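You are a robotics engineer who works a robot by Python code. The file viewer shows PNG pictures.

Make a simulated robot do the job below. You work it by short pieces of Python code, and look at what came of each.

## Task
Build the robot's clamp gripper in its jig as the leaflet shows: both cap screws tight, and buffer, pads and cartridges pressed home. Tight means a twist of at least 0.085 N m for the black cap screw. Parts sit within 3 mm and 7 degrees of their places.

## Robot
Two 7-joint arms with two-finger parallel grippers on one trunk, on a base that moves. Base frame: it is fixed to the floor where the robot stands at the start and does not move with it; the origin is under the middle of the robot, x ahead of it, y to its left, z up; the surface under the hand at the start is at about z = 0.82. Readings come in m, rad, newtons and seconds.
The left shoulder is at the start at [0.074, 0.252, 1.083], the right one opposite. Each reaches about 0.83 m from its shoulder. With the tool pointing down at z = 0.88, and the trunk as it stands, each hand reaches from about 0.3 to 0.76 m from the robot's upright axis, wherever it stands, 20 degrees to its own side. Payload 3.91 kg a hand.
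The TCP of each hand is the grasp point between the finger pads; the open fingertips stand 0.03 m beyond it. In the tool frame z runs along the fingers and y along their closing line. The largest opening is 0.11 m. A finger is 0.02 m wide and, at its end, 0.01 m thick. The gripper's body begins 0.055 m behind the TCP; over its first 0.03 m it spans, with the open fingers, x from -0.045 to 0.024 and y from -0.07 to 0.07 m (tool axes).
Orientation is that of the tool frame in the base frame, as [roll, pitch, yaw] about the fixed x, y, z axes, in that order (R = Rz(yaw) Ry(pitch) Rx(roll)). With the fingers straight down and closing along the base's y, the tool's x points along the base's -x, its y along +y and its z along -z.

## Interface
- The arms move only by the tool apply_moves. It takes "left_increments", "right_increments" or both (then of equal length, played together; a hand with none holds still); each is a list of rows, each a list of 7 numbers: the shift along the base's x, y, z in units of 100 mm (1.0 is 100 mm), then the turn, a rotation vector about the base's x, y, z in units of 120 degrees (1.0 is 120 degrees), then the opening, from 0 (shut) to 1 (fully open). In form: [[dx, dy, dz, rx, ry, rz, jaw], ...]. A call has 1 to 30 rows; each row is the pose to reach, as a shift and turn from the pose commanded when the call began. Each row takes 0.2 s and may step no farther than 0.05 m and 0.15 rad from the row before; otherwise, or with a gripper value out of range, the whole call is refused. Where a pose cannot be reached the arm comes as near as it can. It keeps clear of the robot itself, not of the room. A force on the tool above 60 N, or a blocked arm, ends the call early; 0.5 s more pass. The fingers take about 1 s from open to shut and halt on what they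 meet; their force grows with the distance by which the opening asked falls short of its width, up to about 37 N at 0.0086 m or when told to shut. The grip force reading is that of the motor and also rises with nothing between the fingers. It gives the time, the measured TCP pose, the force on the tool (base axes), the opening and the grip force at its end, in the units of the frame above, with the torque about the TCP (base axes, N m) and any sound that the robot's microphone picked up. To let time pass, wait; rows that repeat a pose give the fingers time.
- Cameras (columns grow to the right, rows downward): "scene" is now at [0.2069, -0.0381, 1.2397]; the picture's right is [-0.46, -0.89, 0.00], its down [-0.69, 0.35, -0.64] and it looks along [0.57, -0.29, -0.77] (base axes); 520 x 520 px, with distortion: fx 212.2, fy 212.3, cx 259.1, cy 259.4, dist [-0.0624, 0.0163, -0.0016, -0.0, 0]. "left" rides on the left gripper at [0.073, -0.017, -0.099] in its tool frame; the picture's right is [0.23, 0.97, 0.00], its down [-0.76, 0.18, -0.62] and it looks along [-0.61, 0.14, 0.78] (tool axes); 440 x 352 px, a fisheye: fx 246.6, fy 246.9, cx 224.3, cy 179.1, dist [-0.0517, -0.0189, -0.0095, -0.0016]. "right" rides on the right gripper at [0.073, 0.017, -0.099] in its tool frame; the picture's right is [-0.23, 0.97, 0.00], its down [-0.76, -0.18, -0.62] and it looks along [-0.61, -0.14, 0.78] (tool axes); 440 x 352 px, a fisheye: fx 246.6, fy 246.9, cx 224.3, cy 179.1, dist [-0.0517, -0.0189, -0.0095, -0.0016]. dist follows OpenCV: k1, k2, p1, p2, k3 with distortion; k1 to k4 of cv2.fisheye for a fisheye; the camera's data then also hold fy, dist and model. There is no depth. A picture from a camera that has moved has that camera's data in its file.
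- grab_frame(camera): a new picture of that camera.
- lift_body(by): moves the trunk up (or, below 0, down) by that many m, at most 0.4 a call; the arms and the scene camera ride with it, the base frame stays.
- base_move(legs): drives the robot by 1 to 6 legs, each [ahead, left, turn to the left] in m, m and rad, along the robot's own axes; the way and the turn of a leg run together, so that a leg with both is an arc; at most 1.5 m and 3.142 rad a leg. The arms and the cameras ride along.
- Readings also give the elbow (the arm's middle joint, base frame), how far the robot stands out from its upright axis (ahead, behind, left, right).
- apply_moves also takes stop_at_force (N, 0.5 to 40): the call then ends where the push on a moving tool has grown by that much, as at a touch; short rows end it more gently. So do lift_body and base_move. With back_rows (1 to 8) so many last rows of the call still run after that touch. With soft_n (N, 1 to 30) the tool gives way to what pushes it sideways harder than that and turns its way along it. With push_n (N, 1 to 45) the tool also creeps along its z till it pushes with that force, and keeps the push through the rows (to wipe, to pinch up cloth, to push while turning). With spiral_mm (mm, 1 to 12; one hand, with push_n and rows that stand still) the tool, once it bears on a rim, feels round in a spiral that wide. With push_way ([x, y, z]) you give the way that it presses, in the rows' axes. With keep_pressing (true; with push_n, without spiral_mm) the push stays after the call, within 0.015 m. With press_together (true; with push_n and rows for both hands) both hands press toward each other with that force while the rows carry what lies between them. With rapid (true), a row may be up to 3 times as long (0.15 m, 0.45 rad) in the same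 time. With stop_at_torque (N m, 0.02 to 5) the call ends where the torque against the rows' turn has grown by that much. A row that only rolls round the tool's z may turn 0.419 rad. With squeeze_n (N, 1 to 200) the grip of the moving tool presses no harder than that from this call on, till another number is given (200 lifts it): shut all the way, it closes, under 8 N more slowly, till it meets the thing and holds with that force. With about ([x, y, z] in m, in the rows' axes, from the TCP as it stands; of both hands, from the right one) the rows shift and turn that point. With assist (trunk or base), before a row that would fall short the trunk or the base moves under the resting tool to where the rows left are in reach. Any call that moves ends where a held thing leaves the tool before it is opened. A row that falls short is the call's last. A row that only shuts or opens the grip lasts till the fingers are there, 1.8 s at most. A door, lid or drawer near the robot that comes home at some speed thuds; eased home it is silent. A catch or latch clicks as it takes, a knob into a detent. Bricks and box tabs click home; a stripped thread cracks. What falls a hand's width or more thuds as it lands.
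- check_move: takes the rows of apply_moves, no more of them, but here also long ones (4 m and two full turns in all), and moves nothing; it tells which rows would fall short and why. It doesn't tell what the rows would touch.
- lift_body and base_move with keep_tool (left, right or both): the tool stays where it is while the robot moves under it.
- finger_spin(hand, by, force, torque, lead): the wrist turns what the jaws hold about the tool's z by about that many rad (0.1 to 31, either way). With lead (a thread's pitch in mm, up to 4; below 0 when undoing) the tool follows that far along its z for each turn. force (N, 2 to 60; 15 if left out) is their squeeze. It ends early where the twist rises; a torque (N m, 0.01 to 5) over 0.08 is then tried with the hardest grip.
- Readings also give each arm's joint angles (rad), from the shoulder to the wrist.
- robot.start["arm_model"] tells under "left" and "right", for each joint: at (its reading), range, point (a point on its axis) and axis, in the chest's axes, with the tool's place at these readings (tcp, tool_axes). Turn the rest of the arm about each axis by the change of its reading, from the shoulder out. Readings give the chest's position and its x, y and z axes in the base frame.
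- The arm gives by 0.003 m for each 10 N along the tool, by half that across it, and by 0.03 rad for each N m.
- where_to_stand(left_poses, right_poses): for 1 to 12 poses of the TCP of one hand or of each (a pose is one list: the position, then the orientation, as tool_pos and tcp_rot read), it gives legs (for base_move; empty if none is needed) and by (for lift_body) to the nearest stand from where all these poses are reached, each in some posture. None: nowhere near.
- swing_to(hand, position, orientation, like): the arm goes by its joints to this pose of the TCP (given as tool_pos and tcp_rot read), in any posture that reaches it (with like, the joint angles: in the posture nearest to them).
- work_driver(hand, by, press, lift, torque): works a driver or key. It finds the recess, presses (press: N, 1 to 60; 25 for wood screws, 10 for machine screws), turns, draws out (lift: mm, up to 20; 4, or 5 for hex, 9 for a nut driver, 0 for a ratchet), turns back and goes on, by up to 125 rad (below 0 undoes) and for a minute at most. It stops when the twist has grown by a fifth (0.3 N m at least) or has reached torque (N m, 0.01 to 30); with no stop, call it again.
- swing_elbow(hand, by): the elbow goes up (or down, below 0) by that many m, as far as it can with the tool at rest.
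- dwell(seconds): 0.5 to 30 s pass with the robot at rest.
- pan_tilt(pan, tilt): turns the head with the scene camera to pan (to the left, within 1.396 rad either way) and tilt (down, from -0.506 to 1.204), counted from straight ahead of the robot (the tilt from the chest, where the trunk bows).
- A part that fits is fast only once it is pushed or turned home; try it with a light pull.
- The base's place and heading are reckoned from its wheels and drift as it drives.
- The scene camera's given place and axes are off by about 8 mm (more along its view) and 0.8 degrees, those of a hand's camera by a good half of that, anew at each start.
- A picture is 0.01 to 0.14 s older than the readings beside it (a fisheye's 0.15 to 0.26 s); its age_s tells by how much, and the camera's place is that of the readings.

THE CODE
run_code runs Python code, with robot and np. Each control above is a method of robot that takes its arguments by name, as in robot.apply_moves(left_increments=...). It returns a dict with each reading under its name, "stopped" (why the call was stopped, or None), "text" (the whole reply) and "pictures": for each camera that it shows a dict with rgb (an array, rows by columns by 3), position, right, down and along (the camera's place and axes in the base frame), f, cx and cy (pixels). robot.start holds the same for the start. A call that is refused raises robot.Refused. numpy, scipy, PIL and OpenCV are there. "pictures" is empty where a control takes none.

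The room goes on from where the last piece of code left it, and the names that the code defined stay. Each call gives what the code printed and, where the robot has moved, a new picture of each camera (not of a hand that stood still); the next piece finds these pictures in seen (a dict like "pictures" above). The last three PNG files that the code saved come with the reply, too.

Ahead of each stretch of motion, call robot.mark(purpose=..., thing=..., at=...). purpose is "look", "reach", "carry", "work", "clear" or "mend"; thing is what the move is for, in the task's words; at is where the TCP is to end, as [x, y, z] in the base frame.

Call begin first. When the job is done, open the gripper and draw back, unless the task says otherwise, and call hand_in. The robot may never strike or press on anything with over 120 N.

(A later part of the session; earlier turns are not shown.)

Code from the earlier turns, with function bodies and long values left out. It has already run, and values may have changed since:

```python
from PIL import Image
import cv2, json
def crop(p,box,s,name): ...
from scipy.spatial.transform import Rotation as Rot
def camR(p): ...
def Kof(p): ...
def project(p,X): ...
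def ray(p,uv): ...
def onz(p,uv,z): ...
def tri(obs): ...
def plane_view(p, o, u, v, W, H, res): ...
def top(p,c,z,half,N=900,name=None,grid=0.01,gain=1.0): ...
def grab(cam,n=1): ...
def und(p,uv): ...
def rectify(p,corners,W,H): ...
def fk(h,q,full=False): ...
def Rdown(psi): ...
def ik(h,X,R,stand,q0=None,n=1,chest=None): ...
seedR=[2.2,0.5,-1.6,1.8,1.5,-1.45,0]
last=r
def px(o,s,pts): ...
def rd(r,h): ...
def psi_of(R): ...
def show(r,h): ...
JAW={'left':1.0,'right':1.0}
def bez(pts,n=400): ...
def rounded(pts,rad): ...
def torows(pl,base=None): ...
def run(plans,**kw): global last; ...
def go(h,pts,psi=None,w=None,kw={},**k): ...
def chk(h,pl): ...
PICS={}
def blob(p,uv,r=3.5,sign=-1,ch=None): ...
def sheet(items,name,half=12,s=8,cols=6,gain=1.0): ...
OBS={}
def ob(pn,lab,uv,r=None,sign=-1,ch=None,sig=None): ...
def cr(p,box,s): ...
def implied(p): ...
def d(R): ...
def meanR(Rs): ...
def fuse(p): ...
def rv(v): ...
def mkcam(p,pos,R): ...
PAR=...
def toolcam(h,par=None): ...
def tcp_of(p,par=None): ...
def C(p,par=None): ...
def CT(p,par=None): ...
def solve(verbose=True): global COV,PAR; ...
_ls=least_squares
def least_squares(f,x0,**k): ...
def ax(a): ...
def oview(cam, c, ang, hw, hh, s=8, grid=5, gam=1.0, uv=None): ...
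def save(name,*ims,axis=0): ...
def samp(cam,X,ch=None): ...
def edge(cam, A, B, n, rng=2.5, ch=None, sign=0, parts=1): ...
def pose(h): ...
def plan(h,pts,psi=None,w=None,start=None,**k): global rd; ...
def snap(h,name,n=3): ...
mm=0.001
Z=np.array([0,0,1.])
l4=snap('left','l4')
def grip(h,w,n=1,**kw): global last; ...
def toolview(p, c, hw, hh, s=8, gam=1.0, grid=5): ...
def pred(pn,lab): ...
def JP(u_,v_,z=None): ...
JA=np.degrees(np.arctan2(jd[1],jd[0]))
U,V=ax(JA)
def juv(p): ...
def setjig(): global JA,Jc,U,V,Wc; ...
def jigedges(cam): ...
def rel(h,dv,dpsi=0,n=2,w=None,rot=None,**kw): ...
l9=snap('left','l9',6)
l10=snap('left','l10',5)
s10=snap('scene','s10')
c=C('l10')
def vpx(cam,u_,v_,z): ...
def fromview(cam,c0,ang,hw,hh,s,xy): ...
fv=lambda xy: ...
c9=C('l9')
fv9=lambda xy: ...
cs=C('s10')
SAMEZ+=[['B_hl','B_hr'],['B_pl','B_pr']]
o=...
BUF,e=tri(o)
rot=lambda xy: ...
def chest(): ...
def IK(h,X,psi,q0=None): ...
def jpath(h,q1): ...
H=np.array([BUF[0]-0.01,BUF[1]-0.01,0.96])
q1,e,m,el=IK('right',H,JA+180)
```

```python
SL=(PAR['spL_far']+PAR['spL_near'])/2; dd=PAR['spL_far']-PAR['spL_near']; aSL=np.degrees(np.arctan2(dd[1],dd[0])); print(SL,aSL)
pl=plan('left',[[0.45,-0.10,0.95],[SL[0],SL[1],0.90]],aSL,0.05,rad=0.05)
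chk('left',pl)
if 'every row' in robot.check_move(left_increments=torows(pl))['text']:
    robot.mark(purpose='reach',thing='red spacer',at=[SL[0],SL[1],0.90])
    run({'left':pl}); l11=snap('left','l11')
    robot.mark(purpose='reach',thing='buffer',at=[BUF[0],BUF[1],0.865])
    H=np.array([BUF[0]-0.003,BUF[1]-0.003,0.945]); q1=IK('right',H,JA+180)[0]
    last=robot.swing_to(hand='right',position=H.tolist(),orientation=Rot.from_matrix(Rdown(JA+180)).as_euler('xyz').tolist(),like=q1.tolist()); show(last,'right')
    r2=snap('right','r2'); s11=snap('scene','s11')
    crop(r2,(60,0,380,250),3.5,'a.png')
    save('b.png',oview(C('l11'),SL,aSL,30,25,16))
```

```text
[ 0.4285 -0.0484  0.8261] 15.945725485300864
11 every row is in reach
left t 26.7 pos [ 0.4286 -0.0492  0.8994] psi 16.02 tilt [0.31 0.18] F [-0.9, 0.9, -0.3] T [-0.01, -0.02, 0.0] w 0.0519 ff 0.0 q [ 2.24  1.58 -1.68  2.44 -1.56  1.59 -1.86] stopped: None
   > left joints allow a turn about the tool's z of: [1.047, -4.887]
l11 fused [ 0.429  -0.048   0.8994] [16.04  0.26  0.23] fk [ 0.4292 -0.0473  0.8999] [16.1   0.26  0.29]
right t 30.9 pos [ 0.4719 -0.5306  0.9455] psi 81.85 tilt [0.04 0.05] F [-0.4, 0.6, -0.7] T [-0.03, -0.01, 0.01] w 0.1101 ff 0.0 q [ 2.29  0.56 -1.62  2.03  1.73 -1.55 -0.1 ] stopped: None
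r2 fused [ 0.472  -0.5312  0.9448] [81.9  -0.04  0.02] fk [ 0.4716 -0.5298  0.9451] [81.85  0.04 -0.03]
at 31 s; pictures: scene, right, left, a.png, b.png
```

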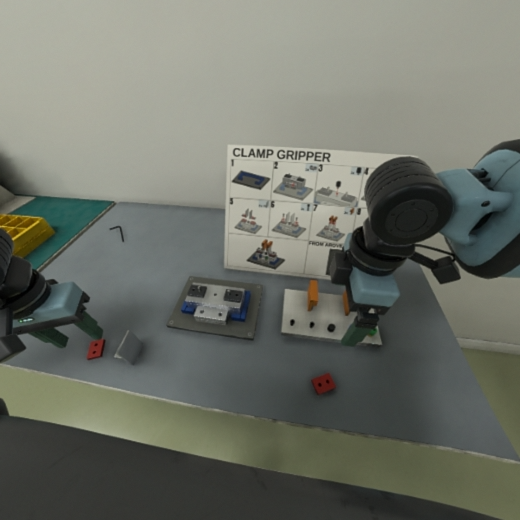

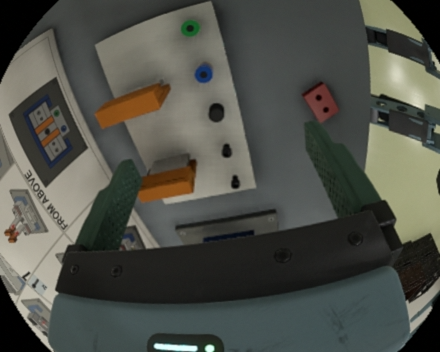

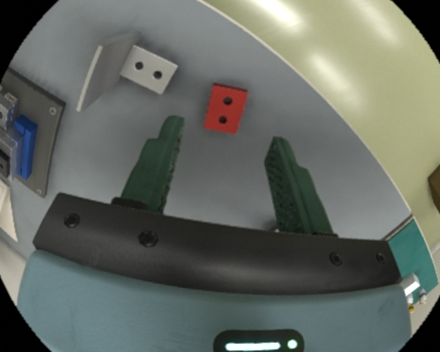

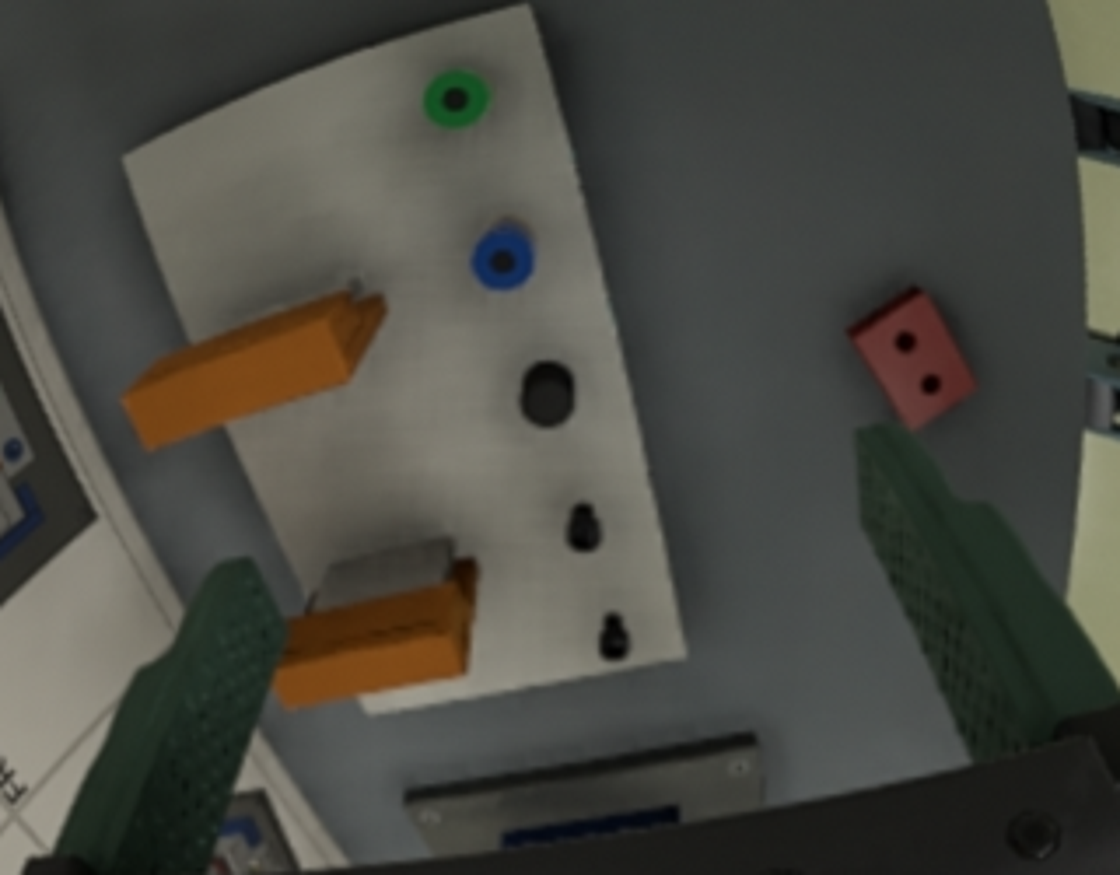

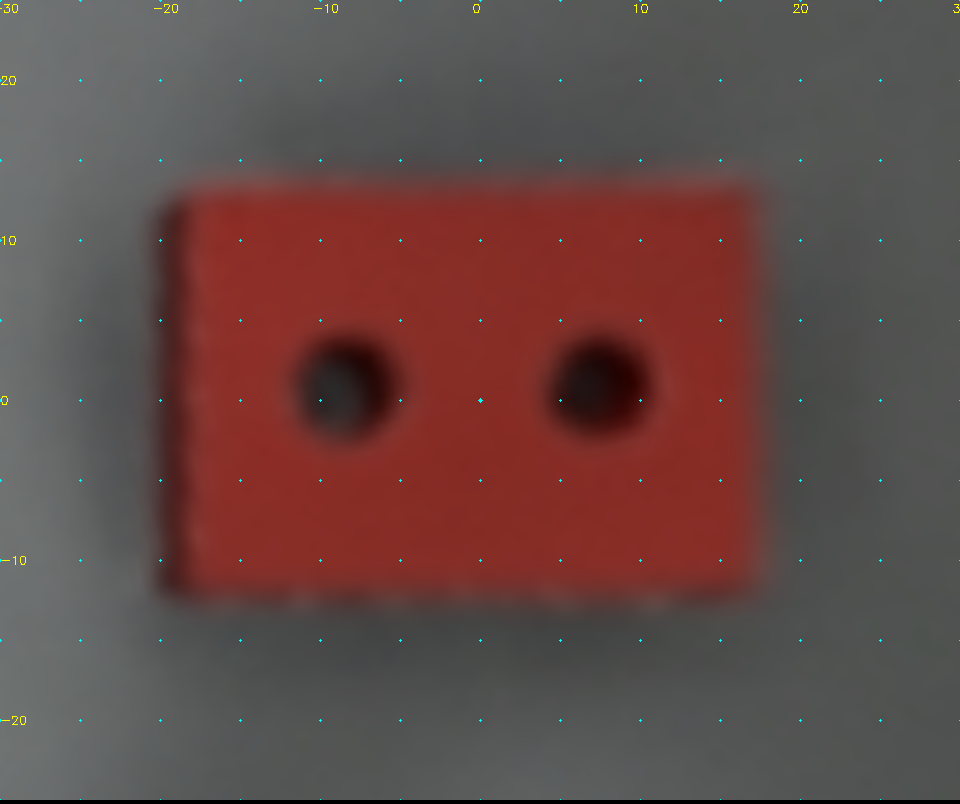

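```python
o=Image.new('RGB',(1260,800)); o.paste(cr(s10,(80,280,170,380),7),(0,0)); o.paste(cr(s11,(80,280,170,380),7),(630,0)); o.save('a.png')
crop(l11,(60,15,260,145),6,'b.png')
print(tri([(C('s1'),px((20,210),7,(780,576))),(C('l1'),px((240,40),6,(1003,568))),(C('l0'),px((0,20),4,(630,400)))]))
print(tri([(C('s1'),px((20,210),7,(820,672))),(C('l1'),px((240,40),6,(988,455))),(C('l0'),px((0,20),4,(570,313)))]))
print(last['text'])
print([ (np.round(l10['T0'][0]+a,3).tolist()) for a,b,c in pl])
```

```text
(array([ 0.5297, -0.1071,  0.8786]), [array([-0.2,  0.2]), array([-0.1, -0.2]), array([-0.2,  0.5])])
(array([ 0.4964, -0.1334,  0.8788]), [array([-0.2,  0.3]), array([-0.1,  0.7]), array([-0.1, -0.6])])
time: 30.9
left_tool_pos: [0.4288, -0.0494, 0.8997]
left_tcp_rot: [3.14, 0.006, -2.862]
left_contact_force: [-0.1, 0.9, -0.9]
left_wrist_torque: [0.0, -0.01, -0.02]
left_gripper_width: 0.0519
left_finger_force: 0.1
left_joint angles: [2.264, 1.578, -1.705, 2.443, -1.56, 1.587, -1.862]
left_elbow: [0.237, 0.1919, 1.0854]
right_tool_pos: [0.4719, -0.5306, 0.9455]
right_tcp_rot: [-3.141, 0.001, -1.713]
right_contact_force: [-0.4, 0.6, -0.7]
right_wrist_torque: [-0.03, -0.01, 0.01]
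right_gripper_width: 0.1101
right_finger_force: 0.0
right_joint angles: [2.292, 0.559, -1.62, 2.028, 1.731, -1.546, -0.099]
right_elbow: [0.3682, -0.8223, 1.1363]
trunk travel left (down, up): [-0.348, 0.166]
robot x, y, heading: [0.0583, -0.3729, -0.132]
stands out: [0.499, 0.306, 0.653, 0.464]
chest position: [0.1152, -0.3802, 1.0953]
chest axes: [[0.8512, -0.1143, -0.5122], [0.1331, 0.9911, -0.0001], [0.5077, -0.0681, 0.8589]]
head pan, tilt: [0.148, 0.799]
[[0.52, -0.255, 0.943], [0.51, -0.232, 0.944], [0.498, -0.206, 0.946], [0.488, -0.183, 0.946], [0.478, -0.162, 0.947], [0.469, -0.141, 0.948], [0.459, -0.12, 0.947], [0.45, -0.098, 0.941], [0.44, -0.076, 0.926], [0.433, -0.058, 0.91], [0.428, -0.048, 0.9]]
at 31 s; pictures: a.png, b.png
```

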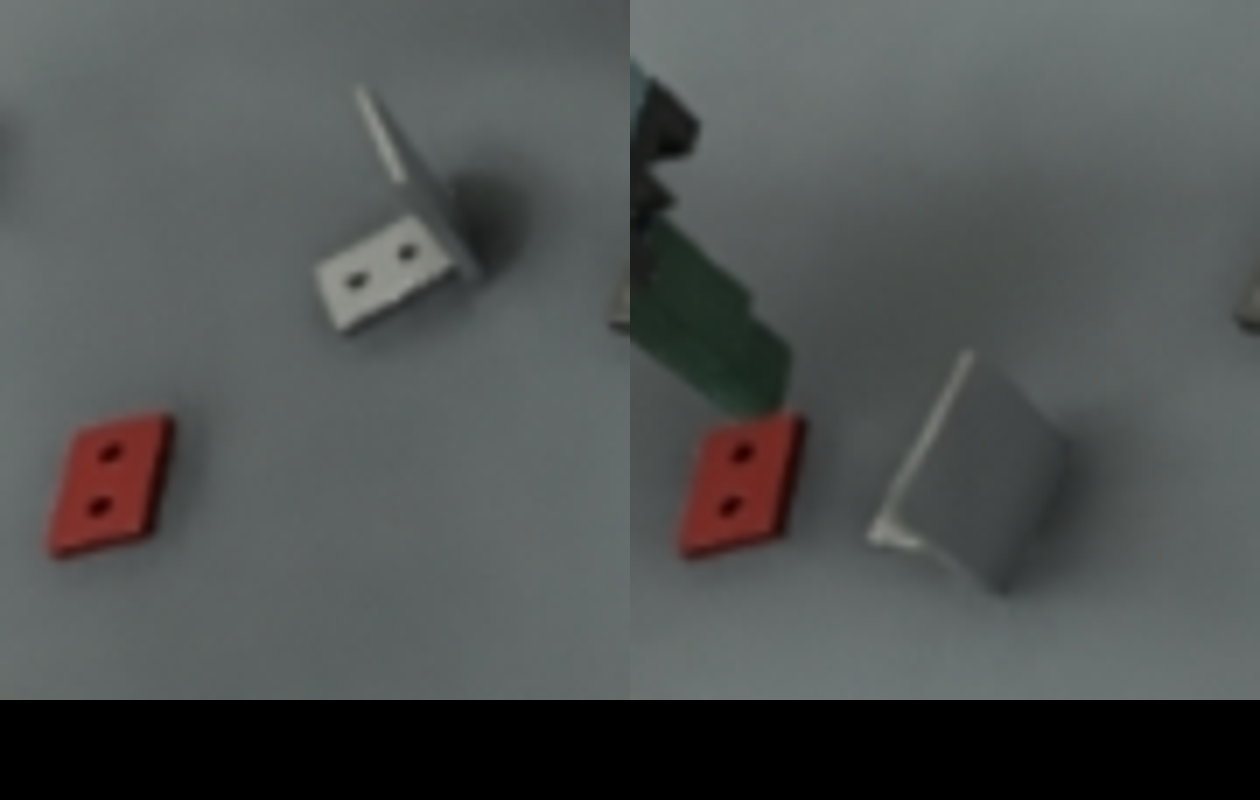

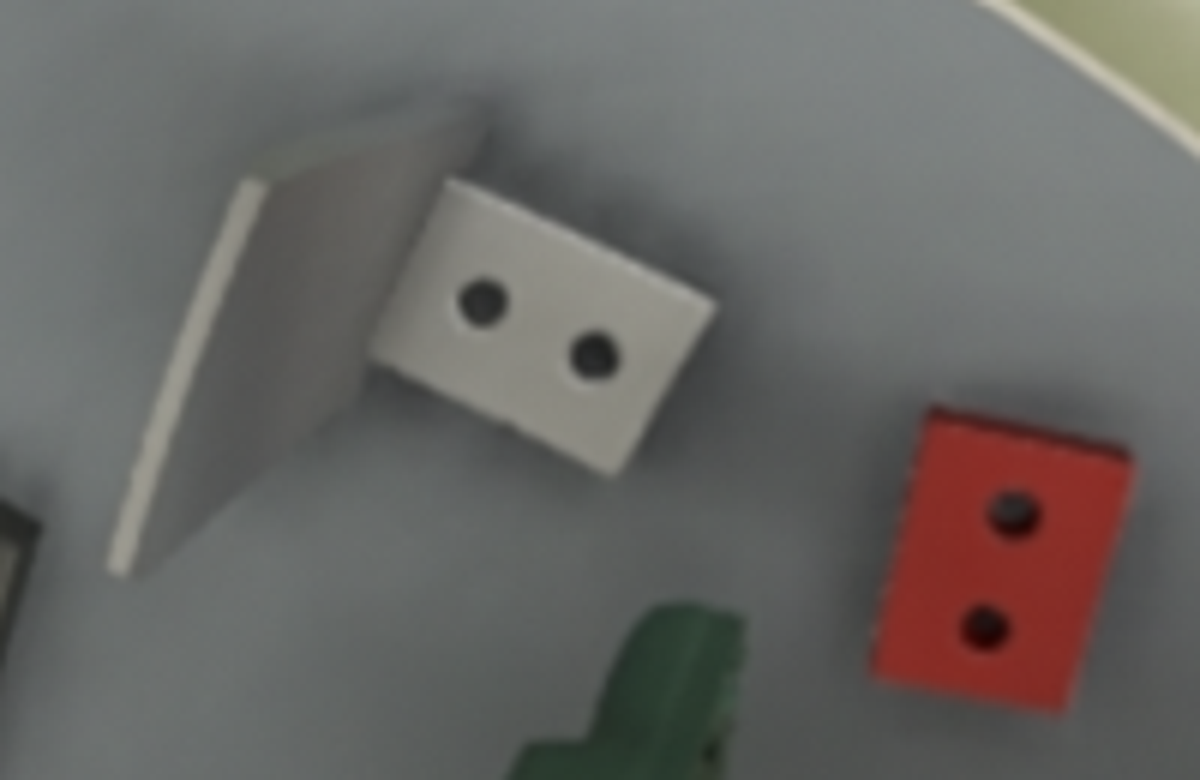

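```python
for lab,xy in [('spL_near',(1014,514)),('spL_far',(985,628)),('jA2_in',(483,302)),('jA2_out',(595,356))]: ob('l11',lab,px((60,15),6,xy),6.5,ch=0)
ob('l11','J_nl',(52.3,110.7),sig=0.6)
for lab,xy in [('spR_r',(906,342)),('spR_l',(931,384))]: ob('r2',lab,px((60,0),3.5,xy),4.5,ch=0)
ob('r2','green',px((60,0),3.5,(455,99)),5,ch=1); ob('r2','blue',px((60,0),3.5,(502,261)),5,ch=2)
for lab,xy in [('T_nr',(530,3)),('T_fr',(122,157)),('T_nl',(687,656)),('T_fl',(366,715)),('J_nr',(740,767)),('J_fr',(429,818))]: ob('r2',lab,px((60,0),3.5,xy))
SAMEZ[4]+=['jA2_in','jA2_out']
for l in ['jA2_in','jA2_out']: PAR[l]=onz(C('l11'),OBS[('l11',l)][0],0.826)
solve(); setjig()
for k in ['B_c','B_pl','B_pr','B_hl','B_hr','J_nl','spL_far','jA2_in','T_nl','T_nr','blue','green']: print(k,PAR[k],juv(PAR[k]),(COV[k]*1000).round(1))
c=C('r2')
save('a.png',oview(c,JP(250,-29,0.845),JA,100,20,6,gam=0.5),oview(c,JP(250,-29,0.845),JA,20,14,25,gam=0.5))
def cyl(cam,c0,r,z0,z1,im,box,s,col=(0,255,0)):
    th=np.linspace(0,2*np.pi,40)
    for z in (z0,z1):
        X=np.c_[c0[0]+r*np.cos(th),c0[1]+r*np.sin(th),np.full(40,z)]
        q=(project(cam,X)+0.5-box[:2])*s; cv2.polylines(im,[np.round(q*16).astype(np.int32)],True,col,1,cv2.LINE_AA,4)
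def cylview(pn,c0,parts,half=14,s=14,gam=0.55):
    cam=C(pn) if isinstance(pn,str) else pn; q=np.round(project(cam,[c0[0],c0[1],np.mean([p[1:] for p in parts])])).astype(int); box=np.array([q[0]-half,q[1]-half,q[0]+half,q[1]+half])
    im=np.array(cr(cam,tuple(box),s)); im=(255*(im/255.)**gam).astype(np.uint8)
    for r_,z0,z1 in parts: cyl(cam,c0,r_,z0,z1,im,box,s)
    return im
save('b.png',*[cylview(pn,JP(250,-29.2),[(0.007,0.833,0.845)],s=11) for pn in ['r2','s10','r1','l1']],axis=1)
```

```text
l0 rms 0.30 [] [ 0.3  0.2  0.5 -0.9 -1.2 -0.1]
l1 rms 0.29 [] [-0.   0.5  0.   0.5  0.3  0.9]
l10 rms 0.23 [] [ 0.8 -0.8 -0.8 -0.6 -1.   0.6]
l11 rms 0.16 [] [ 0.2 -0.2 -0.1  0.  -0.1 -0.2]
l2 rms 0.39 [] [-0.5  0.5  0.5  0.6  1.  -1.5]
l3 rms 0.27 [] [ 0.6  0.1 -0.4  0.  -0.5  0.5]
l4 rms 0.19 [] [-0.7  0.3  0.6 -0.3  0.  -0.6]
l6 rms 0.11 [] [-0.1 -0.2  0.1 -0.1  0.1  0.2]
l9 rms 0.30 [] [ 0.2 -0.4 -0.5 -0.2 -0.1  0.7]
r0 rms 0.24 [] [-0.2 -0.1  0.1 -0.7  0.   0.7]
r1 rms 0.16 [] [ 0.   0.  -0.  -0.1 -0.2 -0.1]
r2 rms 0.24 [] [-0.4  0.1  0.1 -0.   1.  -0.3]
s0 rms 0.17 [] [-0.1 -0.2  0.1 -0.6 -0.3 -0.3]
s1 rms 0.23 [] [-0.  -0.  -0.1  0.3  0.4 -0.1]
s10 rms 0.18 [] [-0.   0.2 -0.   0.1  0.2  0.4]
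left tool [[0.4, -0.2], [0.3, -0.2], [-0.3, 0.4], [-0.3, 0.3], [0.0, -0.1], [0.1, 0.0], [-0.0, 0.1], [-0.0, 0.2]]
right tool [[-0.3, -0.7], [0.3, 0.1], [0.0, 0.8], [-0.4, 0.1], [0.1, 0.2], [-0.2, 0.0], [-0.0, -0.1], [0.0, -0.2]]
left [-3.2 -0.8  3.4 -4.3  2.1  4.3] +- [0.3 0.2 0.6 1.5 1.1 1. ]
right [ 4.7  4.8  2.  -0.8  9.2  2.5] +- [0.3 0.3 0.6 1.9 1.4 1.2]
scene [-6.9  2.1  1.3 -8.7  1.8  4.4] +- [0.8 1.3 0.7 2.6 1.5 1.2]
odo [1.4 2.7 1. ] +- [0.6 0.8 1.4]
tool [  9.4  29.8  23.4  45.3  24.9 -62.8] +- [0.2 0.5 0.5 0.4 0.2 0.6]
[ 0.5384 -0.2831  0.8418] [ 0.5383 -0.2829  0.8276] -97.8279944305622
B_c [ 0.5389 -0.2831  0.863 ] [ -0.1   0.5 863. ] [0.4 0.5 1.3]
B_pl [ 0.5038 -0.2582  0.8507] [-20.   -37.68 850.66] [0.4 0.5 1. ]
B_pr [ 0.4984 -0.298   0.8507] [ 20.17 -37.57 850.65] [0.3 0.4 1. ]
B_hl [ 0.5456 -0.236   0.8725] [-47.7    0.74 872.55] [0.4 0.8 1.4]
B_hr [ 0.5323 -0.3309  0.8725] [ 48.18   0.46 872.55] [0.4 0.4 1.4]
J_nl [ 0.4897 -0.1892  0.8276] [-86.41 -60.98 827.59] [0.3 0.4 0.7]
spL_far [ 0.4362 -0.0457  0.8251] [-221.36 -133.59  825.07] [0.4 0.4 0.7]
jA2_in [ 0.4241 -0.1206  0.8251] [-145.5  -135.39  825.14] [0.4 0.4 0.8]
T_nl [ 0.4687 -0.4249  0.8331] [149.94 -49.69 833.05] [0.6 0.6 1. ]
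T_nr [ 0.4413 -0.6235  0.8331] [350.41 -49.83 833.05] [0.5 0.6 1. ]
blue [ 0.4696 -0.5665  0.8541] [290.12 -29.52 854.06] [0.4 0.4 1. ]
green [ 0.4642 -0.6061  0.8541] [330.06 -29.5  854.05] [0.4 0.4 1. ]
at 31 s; pictures: a.png, b.png
```

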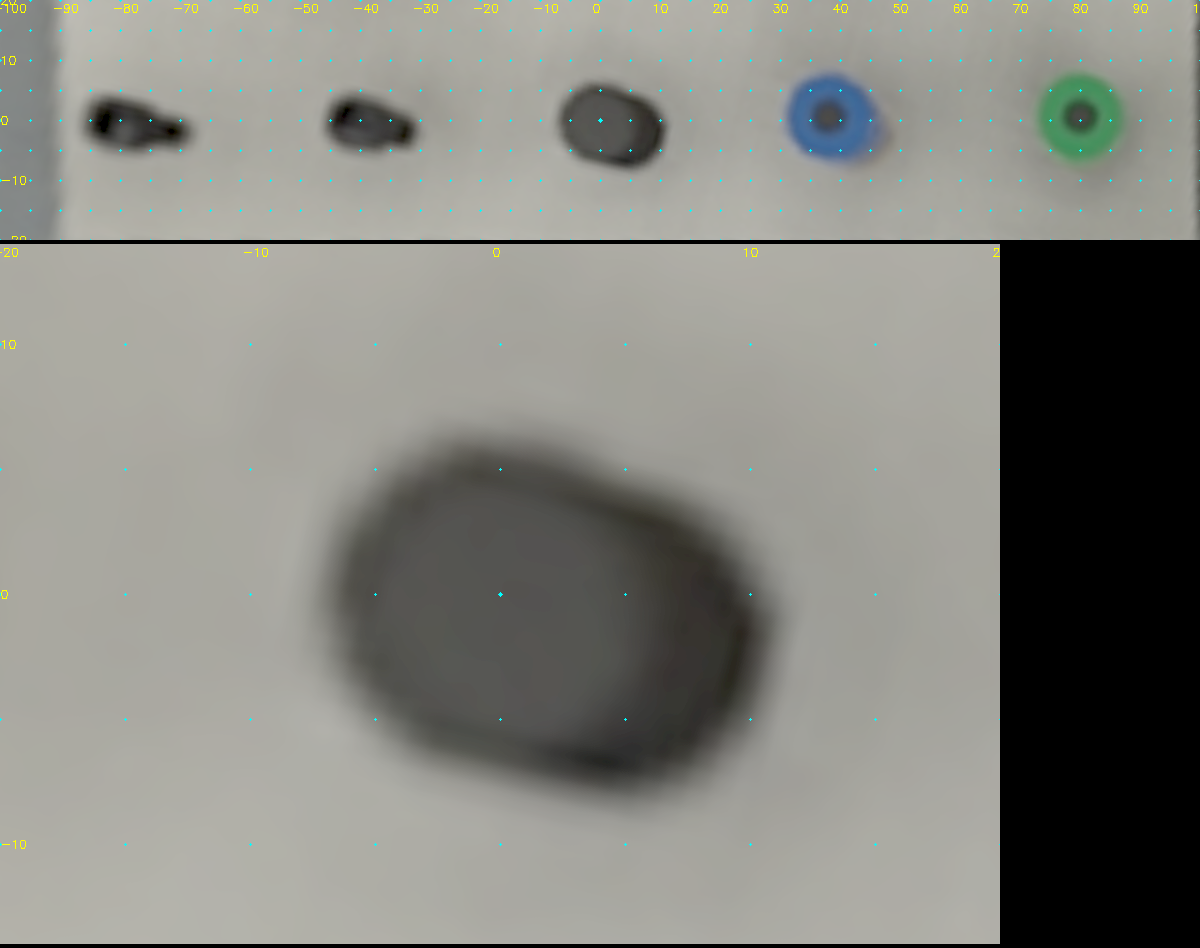

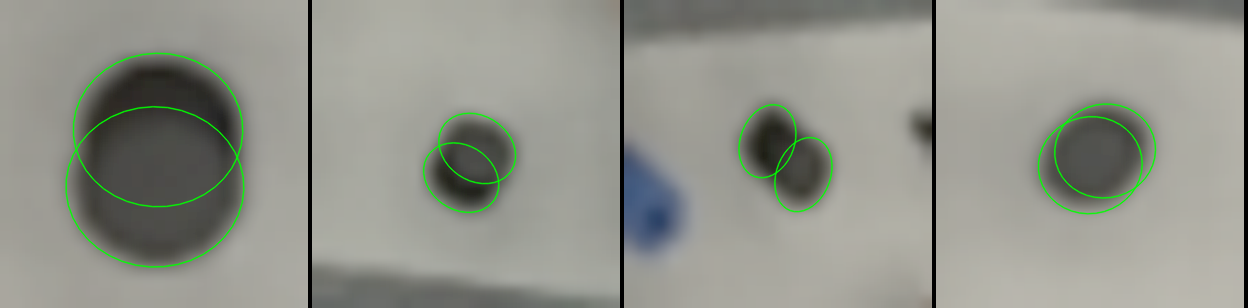

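```python
CMD={'right':[H.copy(),Rdown(-97.924+180),6],'left':[*l11['T0'],1]}
def cmd_obs(h):
    t,R=pose(h); c=CMD[h]; g=1/(c[2]+1)
    c[0]=c[0]+g*(t-c[0]); c[1]=rv(g*Rot.from_matrix(R@c[1].T).as_rotvec())@c[1]; c[2]=min(c[2]+1,6)
    print('   ',h,'at',juv(t),d(R),'err',np.round(np.array([U,V,Z])@(t-c[0])*1000,1))
def run(plans,free=True,**kw):
    global last
    n=max(len(p) for p in plans.values()); plans={h:p+[p[-1]]*(n-len(p)) for h,p in plans.items()}
    for i in range(0,n,30):
        args={h+'_increments':torows(p[i:i+30],p[i-1] if i else None) for h,p in plans.items()}
        last=robot.apply_moves(**args,**kw)
        for h,p in plans.items(): JAW[h]=p[min(i+29,n-1)][2]
        if last['stopped']: break
    for h,p in plans.items():
        show(last,h)
        if last['stopped'] or 'push_n' in kw or 'soft_n' in kw: CMD[h][2]=0; cmd_obs(h)
        else:
            CMD[h][0]=CMD[h][0]+p[-1][0]; CMD[h][1]=p[-1][1].as_matrix()@CMD[h][1]
            if free: cmd_obs(h)
            else: t,R=pose(h); print('   ',h,'at',juv(t),d(R))
    return last
def cplan(h,pts,psi=None,w=None,**k): return plan(h,pts,psi,w,start=tuple(CMD[h][:2]),**k)
def go(h,pts,psi=None,w=None,kw={},**k): return run({h:cplan(h,pts,psi,w,**k)},**kw)
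PS=JA+180
go('right',[JP(250,-29.4,0.90),JP(250,-29.4,0.8665)],PS,0.028,v=0.02,wspan=(0,0.8),rad=0.02)
r3=snap('right','r3')
def tcyl(p,x,y,parts,half=30,s=8,gam=0.5): return cylview(CT(p),[x*mm,y*mm],[(a*mm,b*mm,c_*mm) for a,b,c_ in parts],half,s,gam)
t,R=r3['T0']; print(R.T@(JP(250,-29.4,0.846)-t)*1000)
save('a.png',toolview(r3,[0,0,0.0205],30,25,12,gam=0.5),cylview('r3',JP(250,-29.4),[(0.0065,0.834,0.846)],half=30,s=9),axis=1)
```

```text
right t 32.5 pos [ 0.4756 -0.5279  0.8683] psi 81.85 tilt [-0.04 -0.05] F [0.0, 0.2, -0.9] T [-0.02, -0.02, -0.02] w 0.0286 ff 0.0 q [ 2.17  0.54 -1.72  2.02  1.57 -1.44 -0.09] stopped: None
   > right joints allow a turn about the tool's z of: [2.967, -2.793]
    right at [250.29 -29.5  867.72] [81.94 -0.03 -0.09] err [ 0.2 -0.1  1. ]
r3 fused [ 0.4751 -0.5271  0.8677] [81.94 -0.03 -0.09] fk [ 0.4749 -0.5267  0.8675] [81.92 -0.11 -0.16]
[-0.3203 -0.1103 21.7212]
at 33 s; pictures: scene, right, a.png
```

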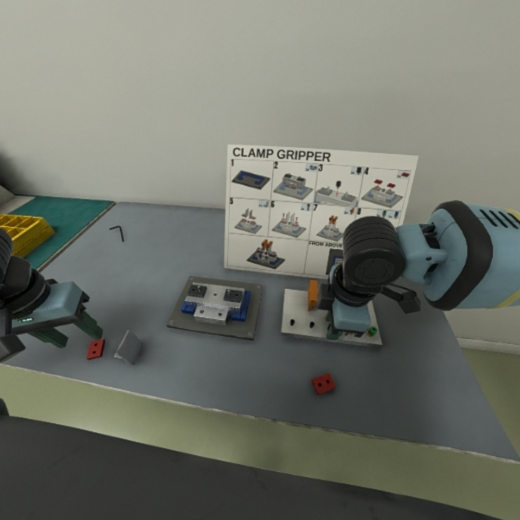

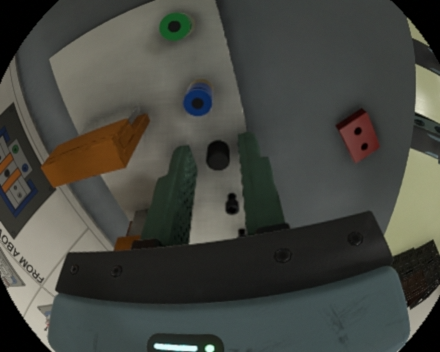

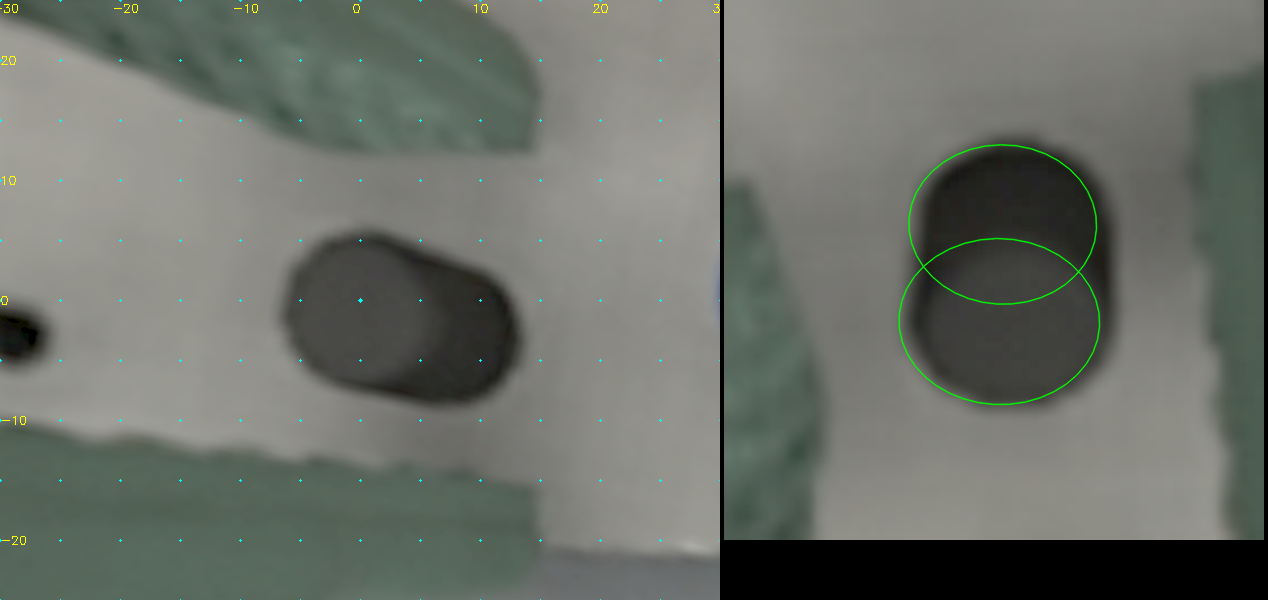

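```python
def close(h,dv=(0,0,0),w1=None,dpsi=0,**kw):
    dv=np.array(dv,float); R=Rot.from_euler('z',dpsi,degrees=True)
    pl=[(dv,R,JAW[h] if w1 is None else w1/0.11)] if (np.linalg.norm(dv)>0 or dpsi) else []
    return run({h:pl+[(dv,R,0.0)]},free=False,**kw)
close('right',-0.7*mm*V-0.7*mm*Z,0.022)
if 0.009<last['right_gripper_width']<0.015:
    T=JP(0,0.5,0.915)
    robot.mark(purpose='carry',thing='buffer',at=[T[0],T[1],0.90])
    p0=CMD['right'][0]
    go('right',[[p0[0],p0[1],0.955],JP(0,0.5,0.955),T],PS,v=0.025,rad=0.035)
    r4=snap('right','r4'); s4=snap('scene','s4')
    save('a.png',toolview(r4,[0,0,0.0205],40,25,12,gam=0.5),oview(C('r4'),JP(0,0,0.864),JA,70,50,7,gam=0.6))
    crop(s4,(170,260,270,340),10,'b.png')
```

```text
right t 33.5 pos [ 0.474  -0.5264  0.8665] psi 81.97 tilt [-0.17 -0.15] F [-1.9, 0.5, 0.7] T [0.0, 0.09, -0.01] w 0.0122 ff 36.7 q [ 2.17  0.54 -1.72  2.02  1.56 -1.44 -0.09] stopped: None
   > right joints allow a turn about the tool's z of: [2.967, -2.793]
    right at [250.68 -30.53 866.41] [81.99 -0.17 -0.16]
right t 37.1 pos [ 0.5372 -0.2831  0.9145] psi 81.97 tilt [ 0.09 -0.01] F [-0.1, -0.3, 0.0] T [0.02, -0.01, 0.0] w 0.0122 ff 37.3 q [ 2.19 -0.23 -1.6   1.2   1.66 -1.55 -0.13] stopped: None
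   > right joints allow a turn about the tool's z of: [1.745, -2.793]
    right at [  0.77  -0.8  914.98] [81.94  0.03 -0.06] err [ 0.7 -1.1 -0. ]
r4 fused [ 0.5375 -0.2838  0.915 ] [81.94  0.03 -0.06] fk [ 0.5376 -0.2828  0.9146] [81.95 -0.08 -0.11]
at 37 s; pictures: scene, right, a.png, b.png
```

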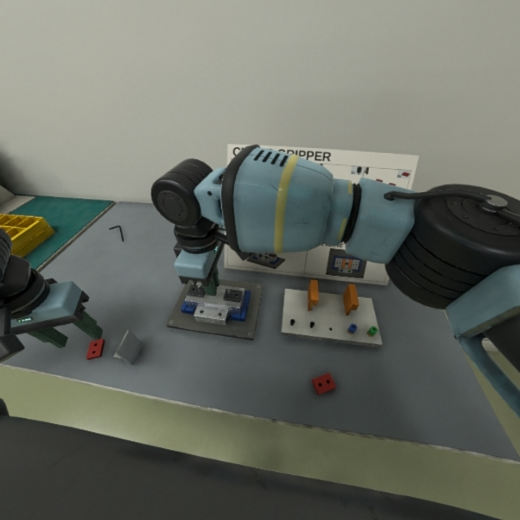

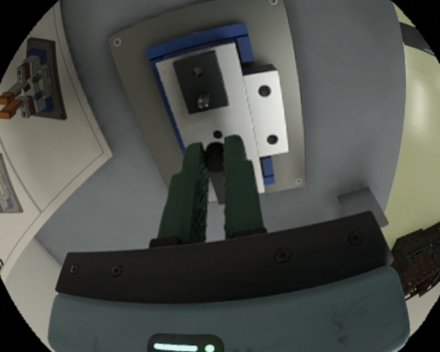

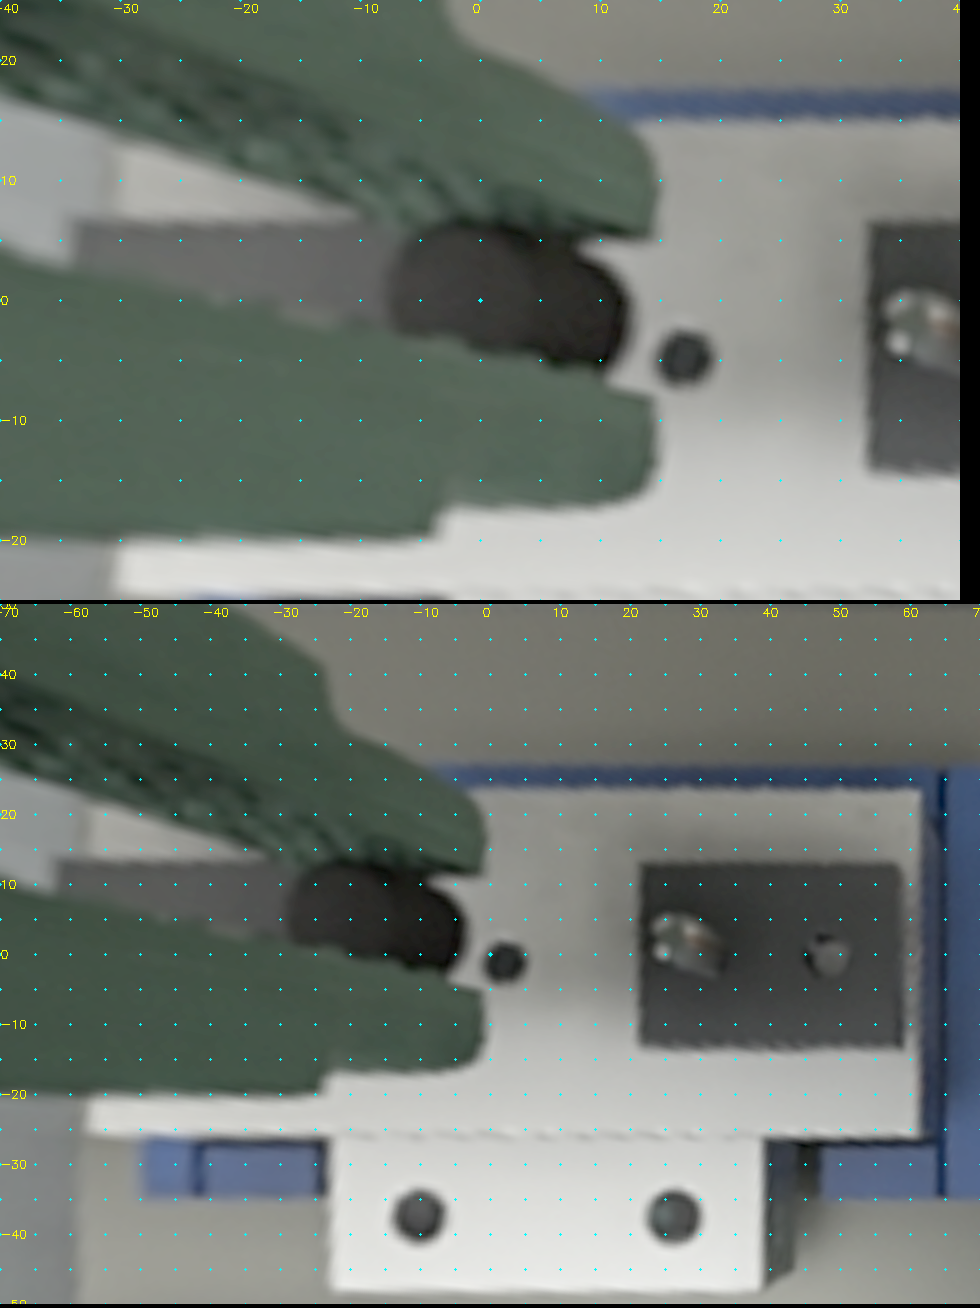

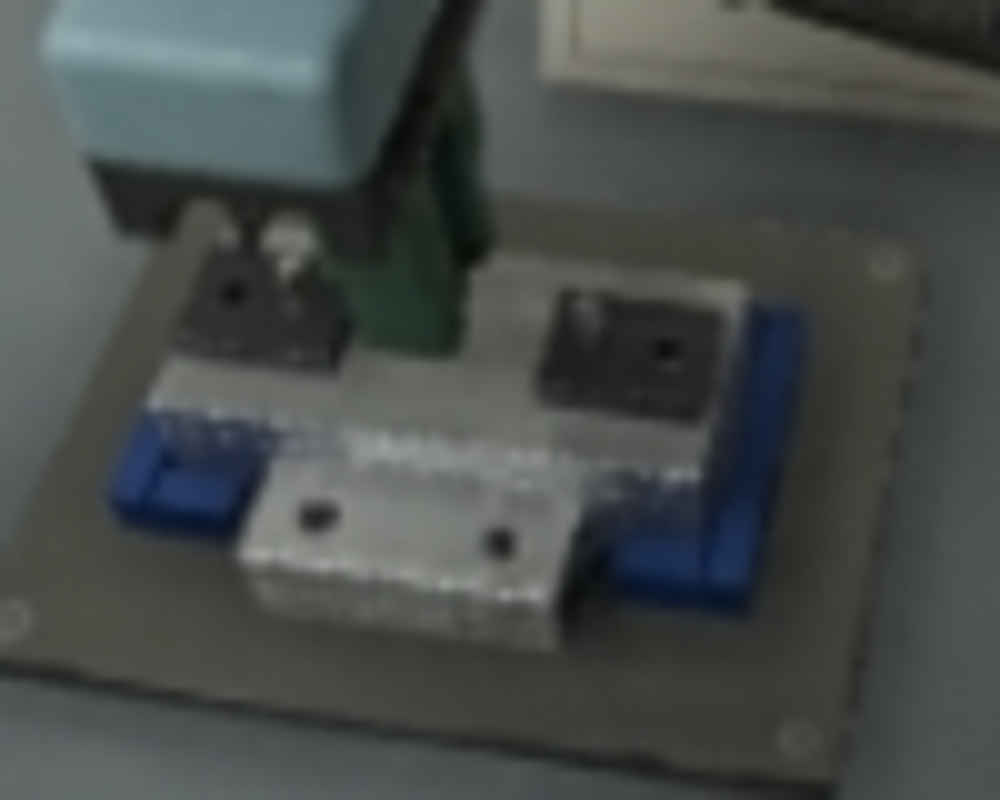

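```python
c=C('r4'); fv=lambda xy:fromview(c,JP(0,0,0.864),JA,70,50,7,(xy[0],xy[1]-604))
ob('r4','B_c',fv((505,963)),6); ob('r4','B_pl',fv((419,1217)),7.5); ob('r4','B_pr',fv((674,1217)),8.5); ob('r4','B_hr',fv((828,957)),sig=0.5)
ob('r4','J_fr',(117.3,42),sig=0.4); ob('r4','J_nl',(298.7,181.5),sig=0.4)
sheet([(pn,lab,v[0]) for (pn,lab),v in OBS.items() if pn=='r4'],'a.png',half=10,s=9)
def locate(pn,pts=None,rs=0.002):
    p=PICS[pn]; L=[l for (q,l) in OBS if q==pn and l in PAR] if pts is None else pts
    X=np.array([PAR[l] for l in L]); uv=np.array([OBS[(pn,l)][0] for l in L]); sg=np.array([OBS[(pn,l)][1] for l in L])[:,None]
    def f(e):
        par=dict(PAR); par['e_'+pn]=e; return np.r_[((project(C(pn,par),X)-uv)/sg).ravel(),e[:3]/0.003,e[3:]/rs]
    s=_ls(f,np.zeros(6),x_scale=0.001); par=dict(PAR); par['e_'+pn]=s.x; t,R=tcp_of(p,par); p['loc']=(t,R); p['C']=C(pn,par)
    print(pn,'located',juv(t),d(R),'offset uvz',(np.array([U,V,Z])@s.x[:3]*1000).round(1),'res',(s.fun[:-6].reshape(-1,2)*sg).round(1).tolist())
    return t,R
t,R=locate('r4'); print('hole in tool',R.T@(PAR['B_c']-t)*1000)
save('b.png',tcyl(r4,-0.6,0,[(6.3,20.3,33)],half=30,s=12,gam=0.45))
```

```text
r4 located [ -0.37   0.61 916.38] [81.96  0.02 -0.21] offset uvz [-1.1  1.4  1.4] res [[-0.0, 0.0], [0.3, 0.2], [0.1, -0.1], [-0.7, 1.0], [-0.1, -0.5], [-0.5, -0.9]]
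hole in tool [ 0.0827  0.1484 53.3858]
at 37 s; pictures: a.png, b.png
```

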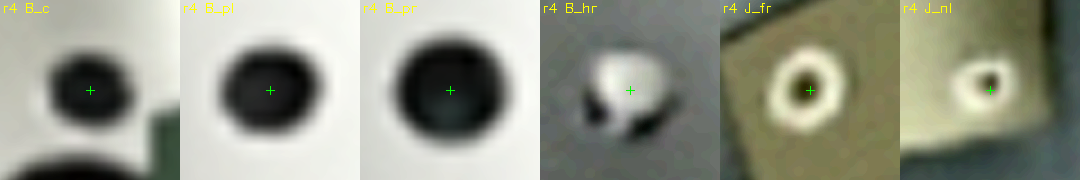

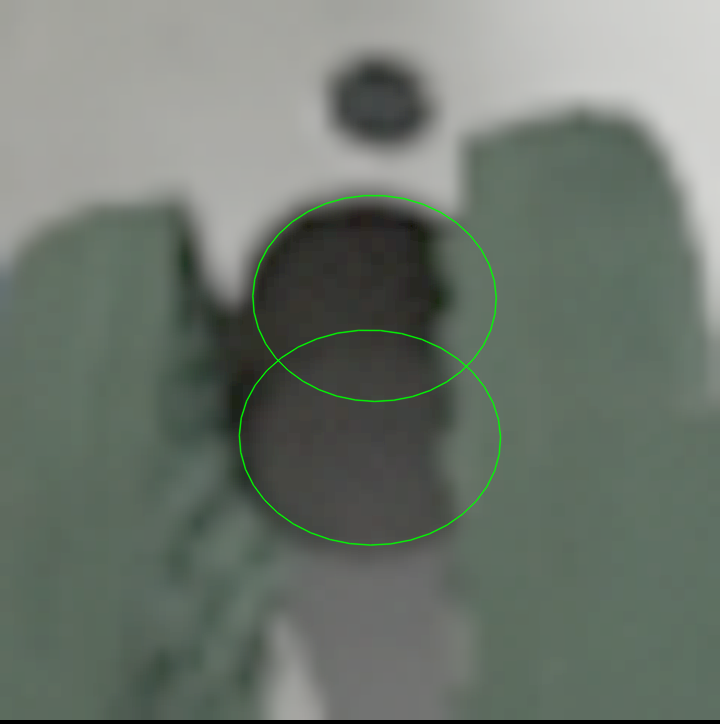

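```python
ob('r4','J_fr',(116.9,41.7),sig=0.4); ob('r4','J_nl',(298.1,181.0),sig=0.4); OBS[('r4','B_hr')]=(OBS[('r4','B_hr')][0]+[-0.5,0.5],0.5)
def down(h,lat,d1,d2,step=1.5,dpsi=0,**kw):
    # lateral correction during the first d1 mm, then short rows to d2 mm
    lat=lat[0]*mm*U+lat[1]*mm*V; R=Rot.from_euler('z',dpsi,degrees=True); pl=[]
    if d1>0: pl=[(lat*0.7-Z*d1*mm*0.5,R,JAW[h]),(lat-Z*d1*mm,R,JAW[h])]
    n=max(1,int(round((d2-d1)/step)))
    pl+=[(lat-Z*mm*(d1+(d2-d1)*k/n),R,JAW[h]) for k in range(1,n+1)]
    return run({h:pl},free=False,**kw)
def autoloc(h,name,labs=('B_pl','B_pr'),off=None,extra=[]):
    p=snap(h,name); par=dict(PAR)
    if off is not None: par['e_'+name]=np.r_[off,0,0,0]
    c=C(name,par)
    for l in labs:
        q=project(c,PAR[l]); rad=max(np.linalg.norm(project(c,PAR[l]+a*({'B_c':3.3}.get(l,4.2))*mm)-q) for a in (U,V))
        ob(name,l,q,rad+2.0)
    return locate(name)
down('right',(0.9,-0.15),8,22,stop_at_force=6)
t,R=autoloc('right','r5'); print('hole in tool',R.T@(PAR['B_c']-t)*1000)
save('b.png',tcyl(PICS['r5'],-0.6,0,[(6.3,20.3,33)],half=30,s=12,gam=0.45))
```

```text
right t 39.9 pos [ 0.5397 -0.2849  0.8958] psi 81.97 tilt [-0.39 -0.06] F [0.0, 1.0, -0.5] T [-0.02, 0.13, -0.01] w 0.0122 ff 37.6 q [ 2.16 -0.23 -1.62  1.2   1.64 -1.53 -0.14] stopped: stopped in row 11 (right hand): the force on the tool changed by as much as was asked; the commanded pose now lies on the row's line, as far along as the tool got
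   > right joints allow a turn about the tool's z of: [3.142, -2.793]
   > heard: snap
   > stopped in row 11 (right hand): the force on the tool changed by as much as was asked; the commanded pose now lies on the row's line, as far along as the tool got
    right at [  0.95   1.01 896.  ] [81.97 -0.38 -0.08] err [0. 0. 0.]
r5 fused [ 0.5392 -0.2842  0.896 ] [81.97 -0.38 -0.08] fk [ 0.5385 -0.2832  0.8967] [81.98 -0.21 -0.03]
r5 located [  0.66   0.42 896.42] [81.99 -0.38 -0.08] offset uvz [-0.3 -0.6  0.4] res [[0.1, -0.0], [-0.1, 0.0]]
hole in tool [-0.8353 -0.2891 33.4255]
at 40 s; pictures: scene, right, b.png
```

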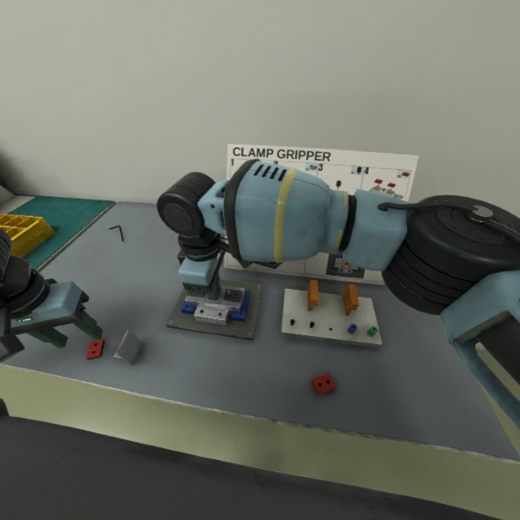

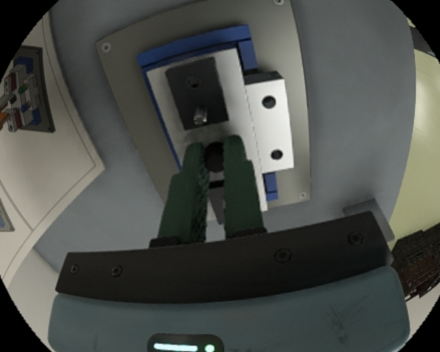

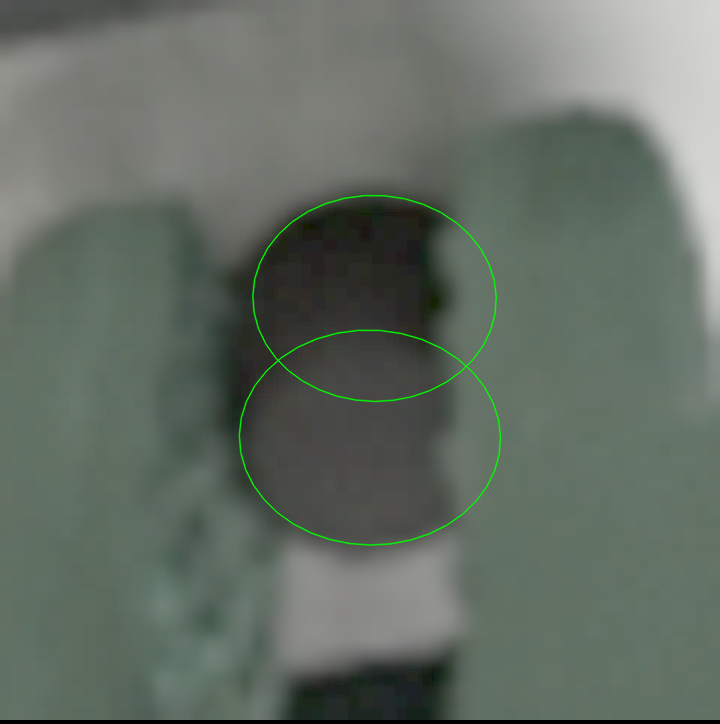

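```python
t=CMD['right'][0]; robot.mark(purpose='work',thing='buffer',at=t.tolist())
def relc(h,dv,n=2,hold=2,**kw):
    dv=np.array(dv,float); I=Rot.identity()
    return run({h:[(dv*k/n,I,JAW[h]) for k in range(1,n+1)]+[(dv,I,JAW[h])]*hold},free=False,**kw)
relc('right',-6*mm*Z,3,0)
relc('right',7.5*mm*Z,3,0)
```

```text
right t 40.7 pos [ 0.5396 -0.2849  0.8957] psi 81.91 tilt [-0.05 -0.11] F [0.2, -1.1, 12.9] T [-0.03, 0.09, 0.02] w 0.0122 ff 37.1 q [ 2.15 -0.23 -1.62  1.2   1.64 -1.53 -0.13] stopped: None
   > right joints allow a turn about the tool's z of: [3.142, -2.793]
    right at [  1.3    0.43 895.91] [81.95 -0.1  -0.14]
right t 41.6 pos [ 0.5396 -0.2849  0.8957] psi 82.02 tilt [-0.05 -0.11] F [0.2, -0.2, -5.4] T [0.07, -0.01, 0.05] w 0.0121 ff 37.1 q [ 2.15 -0.23 -1.62  1.21  1.63 -1.53 -0.13] stopped: None
   > right joints allow a turn about the tool's z of: [3.142, -2.793]
    right at [  1.26   0.45 895.89] [82.02 -0.11 -0.15]
at 42 s; pictures: scene
```

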